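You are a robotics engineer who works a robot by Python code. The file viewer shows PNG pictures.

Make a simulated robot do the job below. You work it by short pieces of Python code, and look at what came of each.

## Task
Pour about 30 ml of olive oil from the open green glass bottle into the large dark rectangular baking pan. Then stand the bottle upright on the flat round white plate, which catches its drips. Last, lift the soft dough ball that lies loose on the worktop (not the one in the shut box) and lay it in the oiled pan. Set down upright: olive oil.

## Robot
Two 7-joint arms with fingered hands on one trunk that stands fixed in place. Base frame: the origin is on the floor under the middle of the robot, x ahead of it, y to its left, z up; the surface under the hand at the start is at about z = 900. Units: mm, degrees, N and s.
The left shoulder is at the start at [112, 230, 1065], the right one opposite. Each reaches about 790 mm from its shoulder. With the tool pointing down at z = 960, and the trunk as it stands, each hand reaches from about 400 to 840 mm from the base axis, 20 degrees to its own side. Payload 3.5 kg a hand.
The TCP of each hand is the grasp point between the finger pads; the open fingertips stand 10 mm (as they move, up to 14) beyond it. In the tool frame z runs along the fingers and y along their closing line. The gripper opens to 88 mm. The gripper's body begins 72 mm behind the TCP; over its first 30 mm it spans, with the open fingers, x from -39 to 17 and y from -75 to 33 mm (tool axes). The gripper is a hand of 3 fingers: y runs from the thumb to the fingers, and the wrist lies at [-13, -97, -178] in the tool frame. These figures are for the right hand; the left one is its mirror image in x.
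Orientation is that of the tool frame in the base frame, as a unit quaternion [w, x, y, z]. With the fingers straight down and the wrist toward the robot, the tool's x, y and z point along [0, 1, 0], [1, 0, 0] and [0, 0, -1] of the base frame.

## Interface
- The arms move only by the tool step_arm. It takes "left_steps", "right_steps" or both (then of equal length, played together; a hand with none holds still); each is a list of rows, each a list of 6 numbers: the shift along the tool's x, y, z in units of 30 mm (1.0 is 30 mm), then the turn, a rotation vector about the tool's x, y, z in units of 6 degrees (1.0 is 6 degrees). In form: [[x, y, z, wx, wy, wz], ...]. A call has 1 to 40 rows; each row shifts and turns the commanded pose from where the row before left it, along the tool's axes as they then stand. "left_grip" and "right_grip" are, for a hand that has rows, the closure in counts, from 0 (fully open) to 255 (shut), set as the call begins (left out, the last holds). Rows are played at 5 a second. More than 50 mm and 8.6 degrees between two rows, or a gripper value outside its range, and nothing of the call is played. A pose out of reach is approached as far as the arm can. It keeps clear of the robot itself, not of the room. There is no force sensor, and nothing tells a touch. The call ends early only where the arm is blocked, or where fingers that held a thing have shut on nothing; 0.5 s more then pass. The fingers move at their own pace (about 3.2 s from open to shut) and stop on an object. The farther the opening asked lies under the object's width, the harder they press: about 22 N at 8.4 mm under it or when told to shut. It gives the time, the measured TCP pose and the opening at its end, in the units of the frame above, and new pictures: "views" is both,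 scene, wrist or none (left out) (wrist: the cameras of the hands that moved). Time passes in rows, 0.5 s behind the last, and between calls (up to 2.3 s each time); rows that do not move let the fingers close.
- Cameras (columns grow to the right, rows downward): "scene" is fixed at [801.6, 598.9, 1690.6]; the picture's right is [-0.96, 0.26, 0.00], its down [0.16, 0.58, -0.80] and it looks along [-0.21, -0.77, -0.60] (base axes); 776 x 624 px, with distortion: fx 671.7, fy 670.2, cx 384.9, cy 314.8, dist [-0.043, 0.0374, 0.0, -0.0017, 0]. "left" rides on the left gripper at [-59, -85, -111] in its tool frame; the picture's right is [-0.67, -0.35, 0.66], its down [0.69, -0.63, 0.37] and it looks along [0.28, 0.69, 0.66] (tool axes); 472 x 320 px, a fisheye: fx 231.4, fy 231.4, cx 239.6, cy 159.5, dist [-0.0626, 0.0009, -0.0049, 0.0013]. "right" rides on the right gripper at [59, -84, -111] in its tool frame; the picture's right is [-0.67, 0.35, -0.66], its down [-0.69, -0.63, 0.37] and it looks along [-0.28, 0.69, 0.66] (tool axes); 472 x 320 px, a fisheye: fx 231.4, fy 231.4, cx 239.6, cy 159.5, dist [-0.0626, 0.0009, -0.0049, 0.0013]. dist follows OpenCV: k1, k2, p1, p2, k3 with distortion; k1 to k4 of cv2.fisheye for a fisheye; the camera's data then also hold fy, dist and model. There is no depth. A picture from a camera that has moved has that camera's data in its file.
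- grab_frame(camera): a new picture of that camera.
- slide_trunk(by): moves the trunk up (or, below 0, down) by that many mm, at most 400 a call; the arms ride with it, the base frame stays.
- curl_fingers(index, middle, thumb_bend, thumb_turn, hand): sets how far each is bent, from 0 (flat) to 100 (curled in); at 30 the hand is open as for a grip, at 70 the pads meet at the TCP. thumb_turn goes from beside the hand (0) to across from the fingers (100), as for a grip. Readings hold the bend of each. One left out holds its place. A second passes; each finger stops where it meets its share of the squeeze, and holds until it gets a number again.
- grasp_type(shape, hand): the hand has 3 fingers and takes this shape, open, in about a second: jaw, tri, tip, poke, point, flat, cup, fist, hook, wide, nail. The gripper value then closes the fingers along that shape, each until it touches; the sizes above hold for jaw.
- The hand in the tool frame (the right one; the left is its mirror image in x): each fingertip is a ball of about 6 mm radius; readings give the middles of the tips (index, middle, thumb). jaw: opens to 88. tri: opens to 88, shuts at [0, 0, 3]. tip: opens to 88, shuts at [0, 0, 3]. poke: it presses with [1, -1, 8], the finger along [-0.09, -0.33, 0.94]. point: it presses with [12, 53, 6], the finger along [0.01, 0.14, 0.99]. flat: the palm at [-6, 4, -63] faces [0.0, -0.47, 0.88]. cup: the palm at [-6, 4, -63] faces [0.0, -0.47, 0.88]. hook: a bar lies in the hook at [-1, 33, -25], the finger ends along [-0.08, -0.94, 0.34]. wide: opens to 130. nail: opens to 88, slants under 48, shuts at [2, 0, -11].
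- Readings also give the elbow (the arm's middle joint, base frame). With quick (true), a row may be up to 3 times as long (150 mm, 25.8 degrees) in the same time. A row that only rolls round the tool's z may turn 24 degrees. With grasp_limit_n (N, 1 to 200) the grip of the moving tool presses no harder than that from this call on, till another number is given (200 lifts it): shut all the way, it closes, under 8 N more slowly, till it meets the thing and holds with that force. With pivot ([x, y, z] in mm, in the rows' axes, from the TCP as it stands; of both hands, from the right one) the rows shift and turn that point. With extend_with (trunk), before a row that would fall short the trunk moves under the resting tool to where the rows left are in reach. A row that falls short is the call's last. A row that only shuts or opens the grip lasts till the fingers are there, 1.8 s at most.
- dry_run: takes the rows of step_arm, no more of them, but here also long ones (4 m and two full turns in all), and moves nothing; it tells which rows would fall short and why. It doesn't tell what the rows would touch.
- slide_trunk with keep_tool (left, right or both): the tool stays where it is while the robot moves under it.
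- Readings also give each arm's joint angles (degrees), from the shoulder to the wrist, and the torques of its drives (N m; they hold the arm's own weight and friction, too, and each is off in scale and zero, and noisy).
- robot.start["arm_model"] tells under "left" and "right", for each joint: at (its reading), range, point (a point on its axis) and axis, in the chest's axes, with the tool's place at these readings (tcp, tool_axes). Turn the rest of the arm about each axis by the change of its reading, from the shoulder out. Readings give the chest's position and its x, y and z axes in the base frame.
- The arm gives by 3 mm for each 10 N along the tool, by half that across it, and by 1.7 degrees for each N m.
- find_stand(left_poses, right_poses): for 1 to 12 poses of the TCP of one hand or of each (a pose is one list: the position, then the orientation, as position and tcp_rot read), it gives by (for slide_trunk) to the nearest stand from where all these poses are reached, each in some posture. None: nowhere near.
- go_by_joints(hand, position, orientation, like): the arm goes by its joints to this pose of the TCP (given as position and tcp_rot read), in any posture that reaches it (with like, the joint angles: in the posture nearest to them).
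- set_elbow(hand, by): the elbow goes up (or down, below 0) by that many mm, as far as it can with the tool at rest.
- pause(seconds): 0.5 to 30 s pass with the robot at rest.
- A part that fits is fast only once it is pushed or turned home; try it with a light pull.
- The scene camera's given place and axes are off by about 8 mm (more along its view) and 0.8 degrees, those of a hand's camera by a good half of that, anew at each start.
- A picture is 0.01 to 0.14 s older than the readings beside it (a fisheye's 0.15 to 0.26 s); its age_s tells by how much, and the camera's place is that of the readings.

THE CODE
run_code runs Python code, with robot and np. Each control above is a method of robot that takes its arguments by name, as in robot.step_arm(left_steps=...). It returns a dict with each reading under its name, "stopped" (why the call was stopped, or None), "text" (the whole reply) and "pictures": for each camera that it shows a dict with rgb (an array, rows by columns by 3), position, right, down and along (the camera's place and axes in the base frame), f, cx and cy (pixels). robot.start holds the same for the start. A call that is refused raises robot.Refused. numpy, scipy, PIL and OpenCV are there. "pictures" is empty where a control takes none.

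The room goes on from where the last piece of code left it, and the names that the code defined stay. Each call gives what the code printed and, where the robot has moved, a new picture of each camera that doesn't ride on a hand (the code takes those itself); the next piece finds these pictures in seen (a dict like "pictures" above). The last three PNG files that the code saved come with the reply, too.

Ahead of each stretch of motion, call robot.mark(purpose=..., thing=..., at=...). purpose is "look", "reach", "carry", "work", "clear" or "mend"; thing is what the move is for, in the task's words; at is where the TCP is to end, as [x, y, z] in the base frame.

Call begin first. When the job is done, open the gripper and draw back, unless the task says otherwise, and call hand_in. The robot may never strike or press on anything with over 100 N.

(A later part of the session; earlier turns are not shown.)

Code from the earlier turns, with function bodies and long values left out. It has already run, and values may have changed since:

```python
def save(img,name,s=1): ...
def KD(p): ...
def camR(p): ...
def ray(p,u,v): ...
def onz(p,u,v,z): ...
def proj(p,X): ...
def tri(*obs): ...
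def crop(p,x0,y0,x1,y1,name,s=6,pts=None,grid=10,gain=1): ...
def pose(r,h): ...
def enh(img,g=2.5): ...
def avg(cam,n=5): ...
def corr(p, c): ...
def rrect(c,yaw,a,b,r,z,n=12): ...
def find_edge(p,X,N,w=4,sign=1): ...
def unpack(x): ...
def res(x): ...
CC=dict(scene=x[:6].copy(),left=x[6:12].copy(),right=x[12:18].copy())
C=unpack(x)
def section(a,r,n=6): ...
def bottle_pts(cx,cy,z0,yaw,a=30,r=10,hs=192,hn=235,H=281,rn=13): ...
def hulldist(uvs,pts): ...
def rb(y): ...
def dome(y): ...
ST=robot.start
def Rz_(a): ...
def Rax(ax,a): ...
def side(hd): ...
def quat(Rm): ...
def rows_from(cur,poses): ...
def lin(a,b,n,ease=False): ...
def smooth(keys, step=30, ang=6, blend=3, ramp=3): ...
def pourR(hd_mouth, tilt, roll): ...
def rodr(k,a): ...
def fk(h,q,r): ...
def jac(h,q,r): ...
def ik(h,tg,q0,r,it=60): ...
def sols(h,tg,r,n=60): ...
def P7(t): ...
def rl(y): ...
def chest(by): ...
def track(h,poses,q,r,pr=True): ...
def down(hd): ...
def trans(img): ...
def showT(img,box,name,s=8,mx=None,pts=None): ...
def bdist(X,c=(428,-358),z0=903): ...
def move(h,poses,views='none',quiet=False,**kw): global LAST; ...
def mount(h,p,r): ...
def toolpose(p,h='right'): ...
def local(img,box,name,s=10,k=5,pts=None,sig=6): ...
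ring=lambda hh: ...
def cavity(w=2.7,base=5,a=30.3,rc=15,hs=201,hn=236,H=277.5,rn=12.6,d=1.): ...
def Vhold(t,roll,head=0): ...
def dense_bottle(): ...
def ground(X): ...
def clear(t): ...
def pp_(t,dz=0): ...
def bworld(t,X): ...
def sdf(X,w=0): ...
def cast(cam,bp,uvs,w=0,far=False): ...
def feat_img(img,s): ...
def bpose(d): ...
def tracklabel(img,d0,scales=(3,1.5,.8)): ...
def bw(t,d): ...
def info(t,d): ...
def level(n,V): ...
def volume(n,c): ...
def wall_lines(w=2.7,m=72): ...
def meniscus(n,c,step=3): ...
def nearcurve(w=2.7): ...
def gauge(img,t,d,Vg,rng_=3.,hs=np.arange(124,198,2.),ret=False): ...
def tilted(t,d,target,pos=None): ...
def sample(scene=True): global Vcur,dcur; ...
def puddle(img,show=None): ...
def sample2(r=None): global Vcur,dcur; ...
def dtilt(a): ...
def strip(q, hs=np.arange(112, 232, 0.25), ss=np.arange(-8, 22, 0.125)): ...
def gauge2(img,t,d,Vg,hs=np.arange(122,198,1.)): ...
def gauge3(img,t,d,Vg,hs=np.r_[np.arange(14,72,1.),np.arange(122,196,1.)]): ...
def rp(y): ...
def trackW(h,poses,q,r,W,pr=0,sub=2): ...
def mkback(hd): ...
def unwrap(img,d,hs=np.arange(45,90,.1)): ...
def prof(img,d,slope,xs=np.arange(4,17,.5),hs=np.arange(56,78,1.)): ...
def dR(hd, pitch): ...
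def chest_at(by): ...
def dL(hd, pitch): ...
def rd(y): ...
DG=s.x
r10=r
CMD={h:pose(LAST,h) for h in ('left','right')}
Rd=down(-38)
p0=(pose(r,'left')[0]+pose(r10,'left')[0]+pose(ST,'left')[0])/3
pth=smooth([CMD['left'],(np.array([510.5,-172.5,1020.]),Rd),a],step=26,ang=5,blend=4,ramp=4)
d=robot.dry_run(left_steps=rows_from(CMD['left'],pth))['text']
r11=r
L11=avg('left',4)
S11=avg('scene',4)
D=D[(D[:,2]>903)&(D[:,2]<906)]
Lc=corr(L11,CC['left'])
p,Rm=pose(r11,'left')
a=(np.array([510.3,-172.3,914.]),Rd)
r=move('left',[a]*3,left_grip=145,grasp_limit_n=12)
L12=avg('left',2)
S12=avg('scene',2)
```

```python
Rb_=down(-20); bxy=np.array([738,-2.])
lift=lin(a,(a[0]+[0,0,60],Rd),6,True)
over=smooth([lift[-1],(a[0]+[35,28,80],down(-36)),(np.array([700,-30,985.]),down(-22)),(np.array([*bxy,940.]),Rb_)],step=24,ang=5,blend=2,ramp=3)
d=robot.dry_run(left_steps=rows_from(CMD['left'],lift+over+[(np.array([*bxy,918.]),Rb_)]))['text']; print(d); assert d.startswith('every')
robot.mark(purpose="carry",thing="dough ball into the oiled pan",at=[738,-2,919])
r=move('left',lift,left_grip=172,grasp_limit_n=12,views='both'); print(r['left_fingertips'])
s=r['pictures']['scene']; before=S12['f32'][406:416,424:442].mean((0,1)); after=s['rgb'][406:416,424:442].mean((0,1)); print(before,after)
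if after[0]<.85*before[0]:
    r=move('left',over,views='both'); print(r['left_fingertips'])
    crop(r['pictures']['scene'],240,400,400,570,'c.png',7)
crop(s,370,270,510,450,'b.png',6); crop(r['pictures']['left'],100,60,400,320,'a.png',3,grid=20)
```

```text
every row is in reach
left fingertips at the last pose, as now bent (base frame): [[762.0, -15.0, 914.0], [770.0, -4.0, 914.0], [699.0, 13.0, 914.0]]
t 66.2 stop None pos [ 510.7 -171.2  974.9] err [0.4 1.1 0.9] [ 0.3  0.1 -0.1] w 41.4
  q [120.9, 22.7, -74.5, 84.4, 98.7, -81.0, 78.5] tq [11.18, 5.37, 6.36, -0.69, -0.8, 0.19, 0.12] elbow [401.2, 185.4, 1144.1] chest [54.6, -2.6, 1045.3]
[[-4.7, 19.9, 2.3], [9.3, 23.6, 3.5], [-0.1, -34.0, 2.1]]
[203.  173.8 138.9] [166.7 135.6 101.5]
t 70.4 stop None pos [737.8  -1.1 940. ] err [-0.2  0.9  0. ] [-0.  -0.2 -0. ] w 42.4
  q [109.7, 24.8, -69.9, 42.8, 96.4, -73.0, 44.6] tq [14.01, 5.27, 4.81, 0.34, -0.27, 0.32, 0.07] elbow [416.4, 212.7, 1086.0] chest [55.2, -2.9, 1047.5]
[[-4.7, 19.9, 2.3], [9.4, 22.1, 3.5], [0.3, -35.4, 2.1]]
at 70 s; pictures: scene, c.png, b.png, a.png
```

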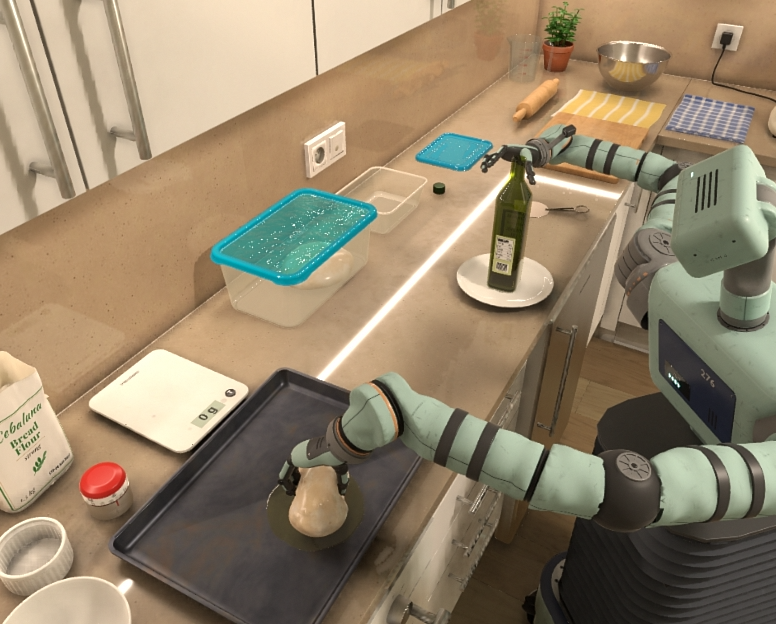

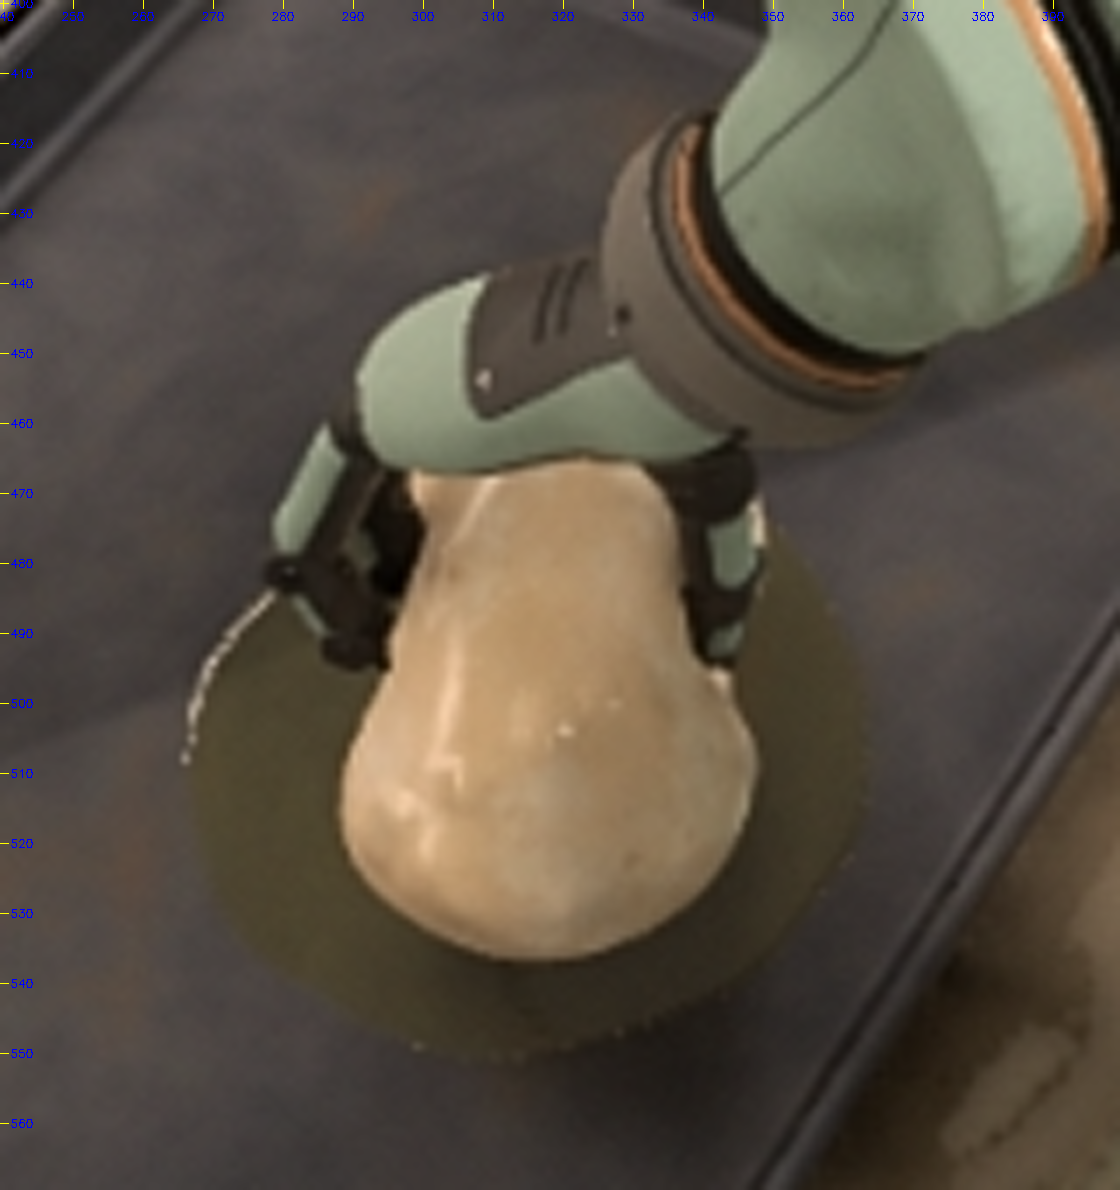

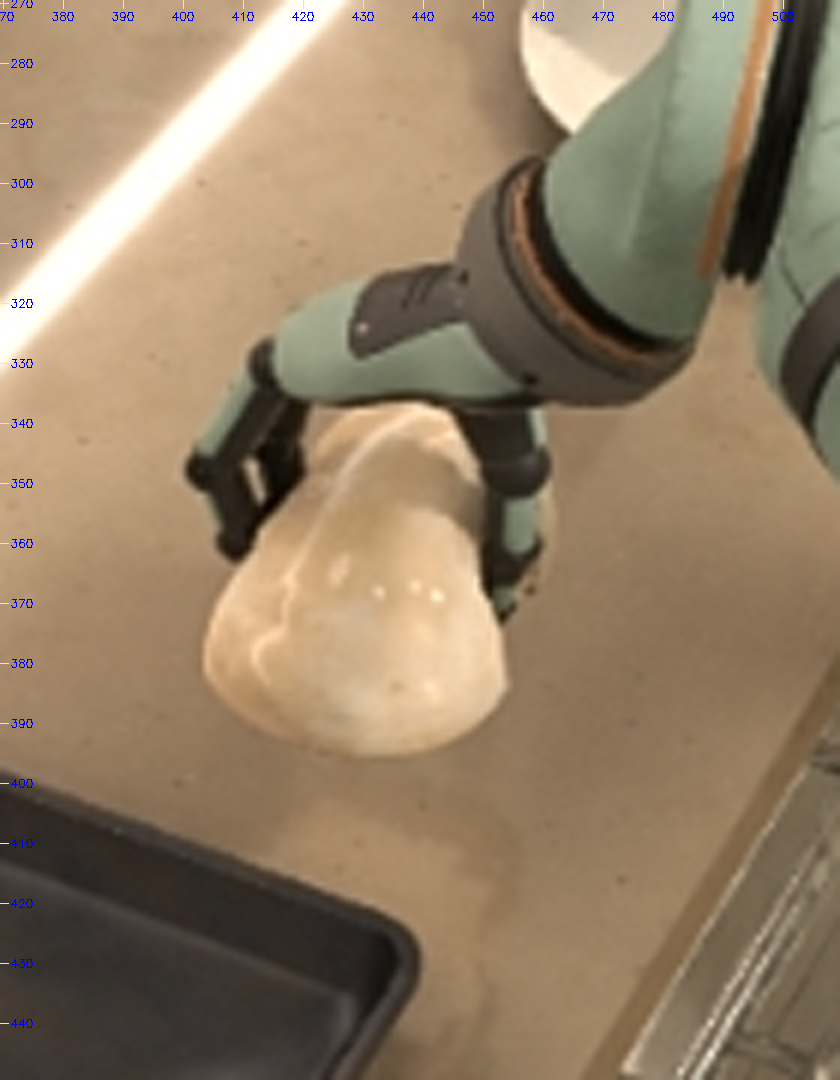

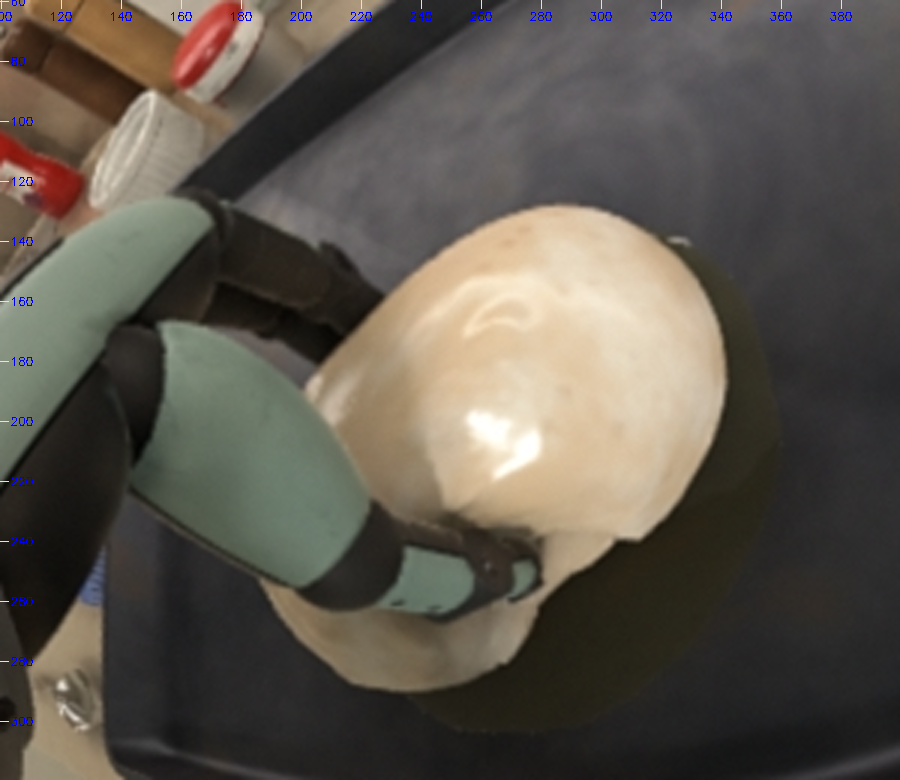

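```python
b=(np.array([740,-2,917.5]),Rb_)
away=smooth([b,(b[0]+[-3,1,60],Rb_),(np.array([660,10,1080.]),Rb_)],step=24,ang=5,blend=3,ramp=4)
d=robot.dry_run(left_steps=rows_from(CMD['left'],[b]+away))['text']; print(d); assert d.startswith('every')
r=move('left',lin(CMD['left'],b,4,True))
robot.mark(purpose="clear",thing="dough ball in the oiled pan",at=[660,10,1080])
r=move('left',[b],left_grip=0,views='both'); crop(r['pictures']['scene'],240,400,400,570,'c.png',6)
assert r['left_grip_width']>80
r=move('left',away)
S13=avg('scene',2); L13=avg('left',2); save(S13['rgb'],'a.png',2); save(L13['rgb'],'b.png',3)
```

```text
every row is in reach
left fingertips at the last pose, as now bent (base frame): [[676.0, 0.0, 1076.0], [684.0, 12.0, 1075.0], [626.0, 23.0, 1076.0]]
t 71.8 stop None pos [738.3  -1.8 919.9] err [-1.7  0.2  2.4] [-0.1  0.1  0.1] w 41.3
  q [107.9, 23.8, -70.1, 41.9, 94.9, -71.2, 44.0] tq [11.28, 4.49, 3.16, 0.62, -0.37, -0.1, 0.04] elbow [414.0, 211.0, 1074.9] chest [53.5, -0.8, 1047.2]
t 72.9 stop None pos [739.4  -1.5 917.9] err [-0.6  0.5  0.4] [ 0.2 -0.  -0.1] w 130.1
  q [107.7, 23.9, -70.2, 42.4, 94.6, -70.8, 44.1] tq [12.56, 4.52, 4.04, 0.32, -0.24, 0.29, 0.06] elbow [417.6, 213.3, 1075.4] chest [53.7, -1.6, 1047.1]
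t 76.8 stop None pos [ 658.5    8.7 1079.3] err [-1.5 -1.3 -0.7] [ 0.2 -0.  -0.1] w 129.8
  q [121.5, 38.8, -68.4, 65.0, 109.8, -92.2, 62.8] tq [12.05, 4.07, 5.11, -0.01, -0.24, 0.06, 0.05] elbow [396.3, 266.6, 1162.9] chest [54.7, -2.7, 1046.0]
at 77 s; pictures: scene, c.png, a.png, b.png
```

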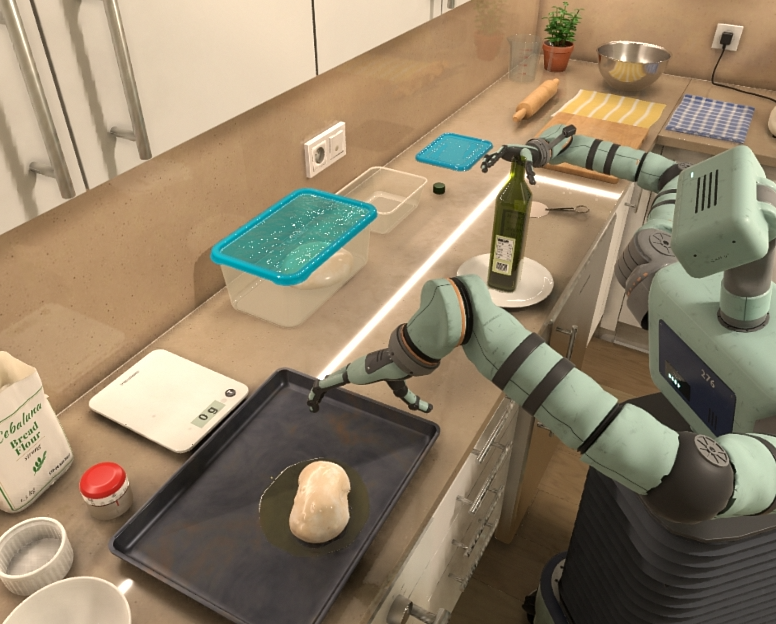

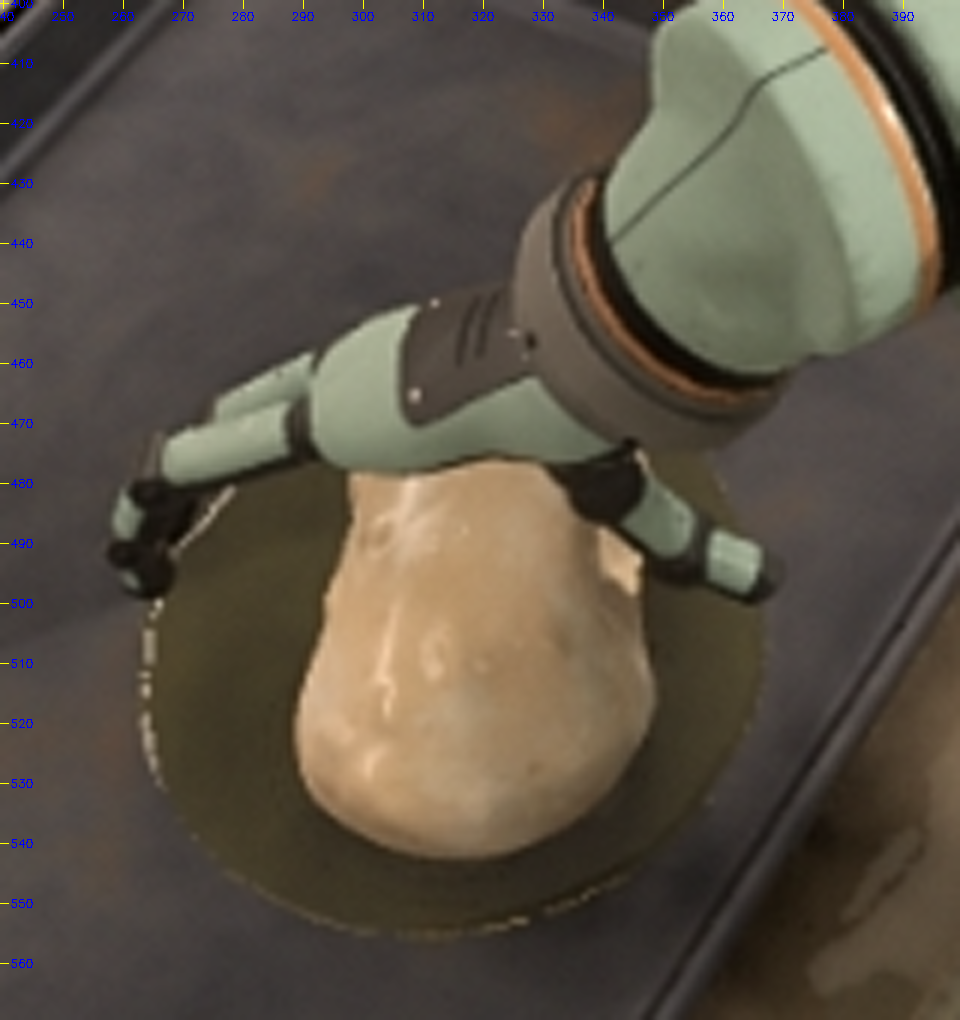

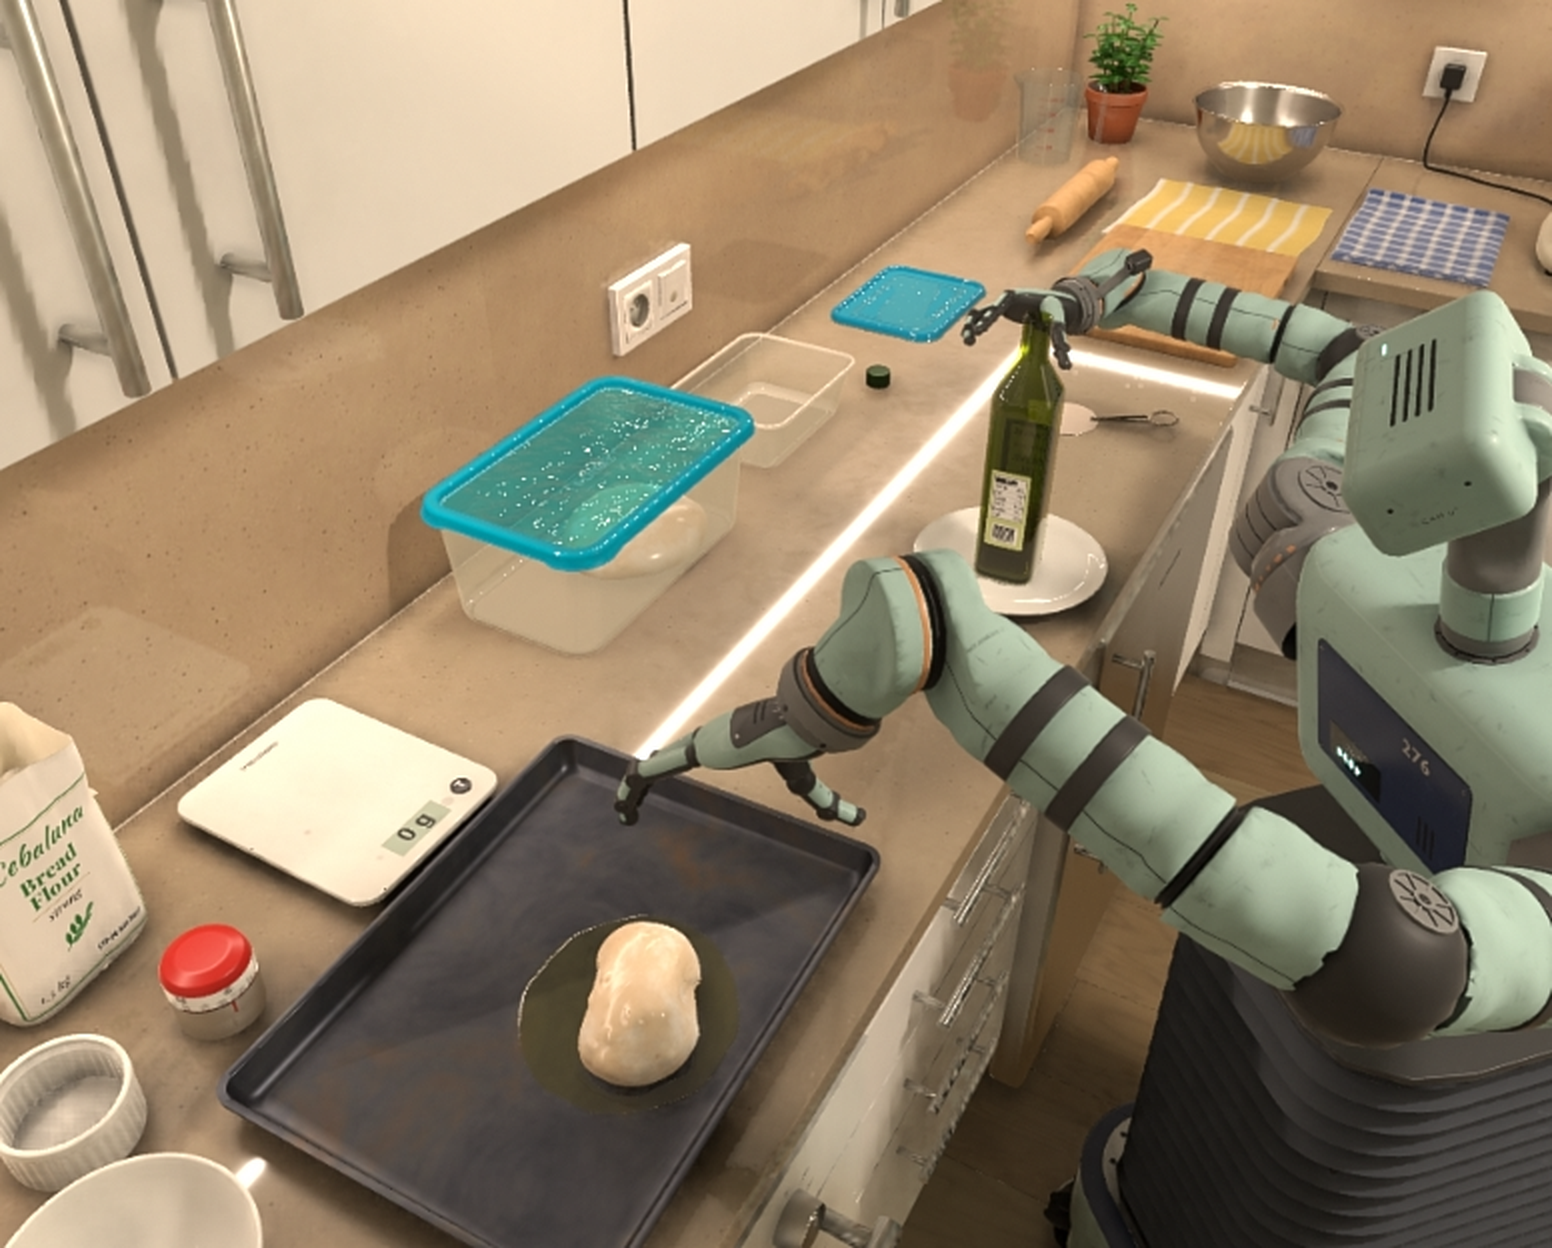

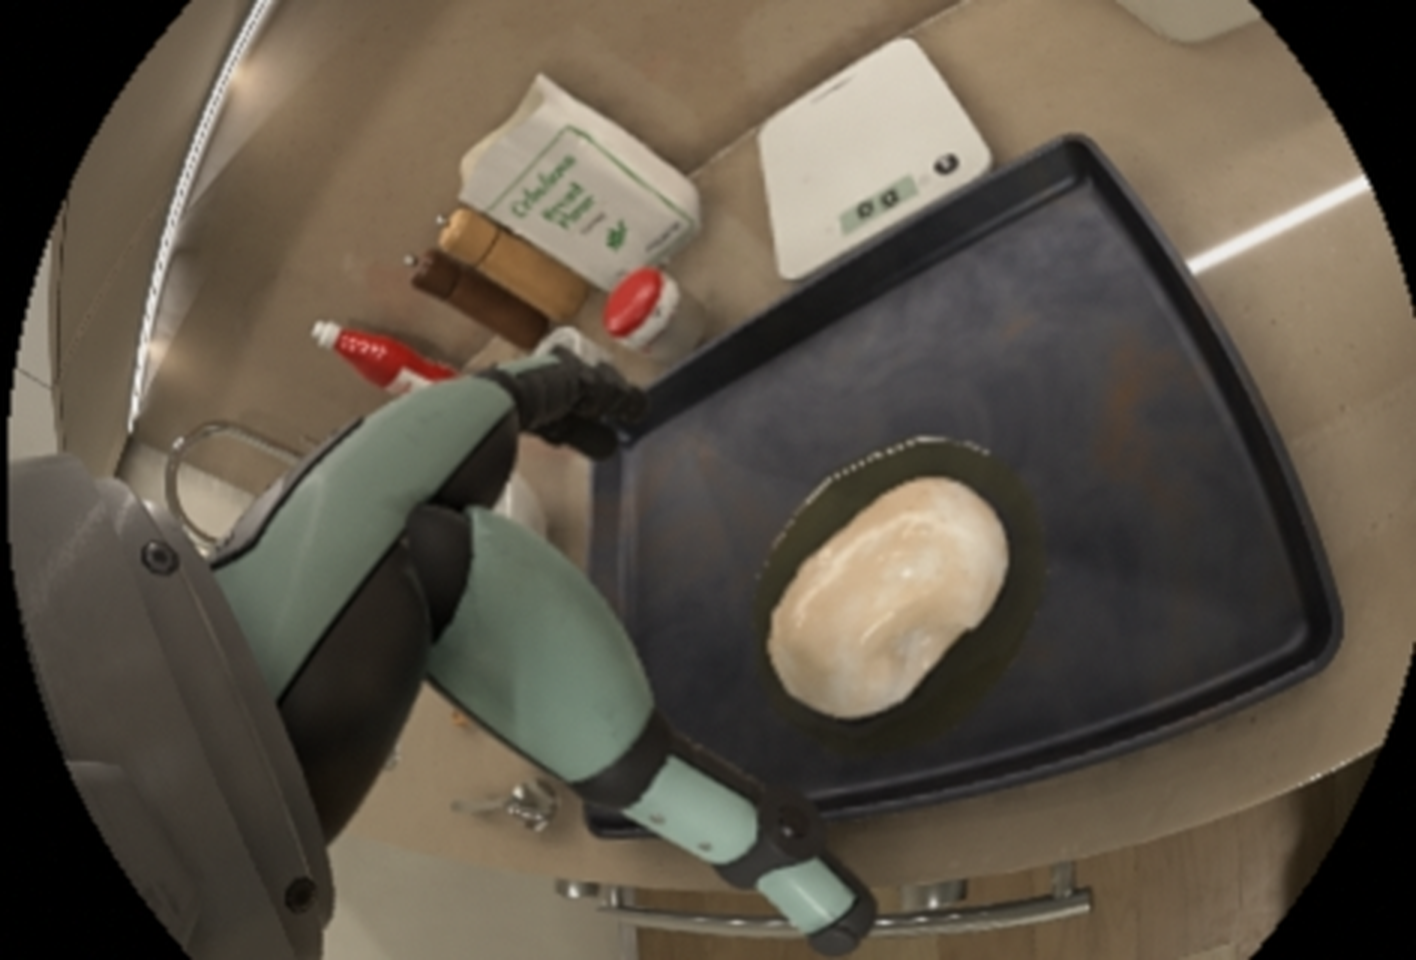

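Request:
hand_in()

```text
Handed in.
```

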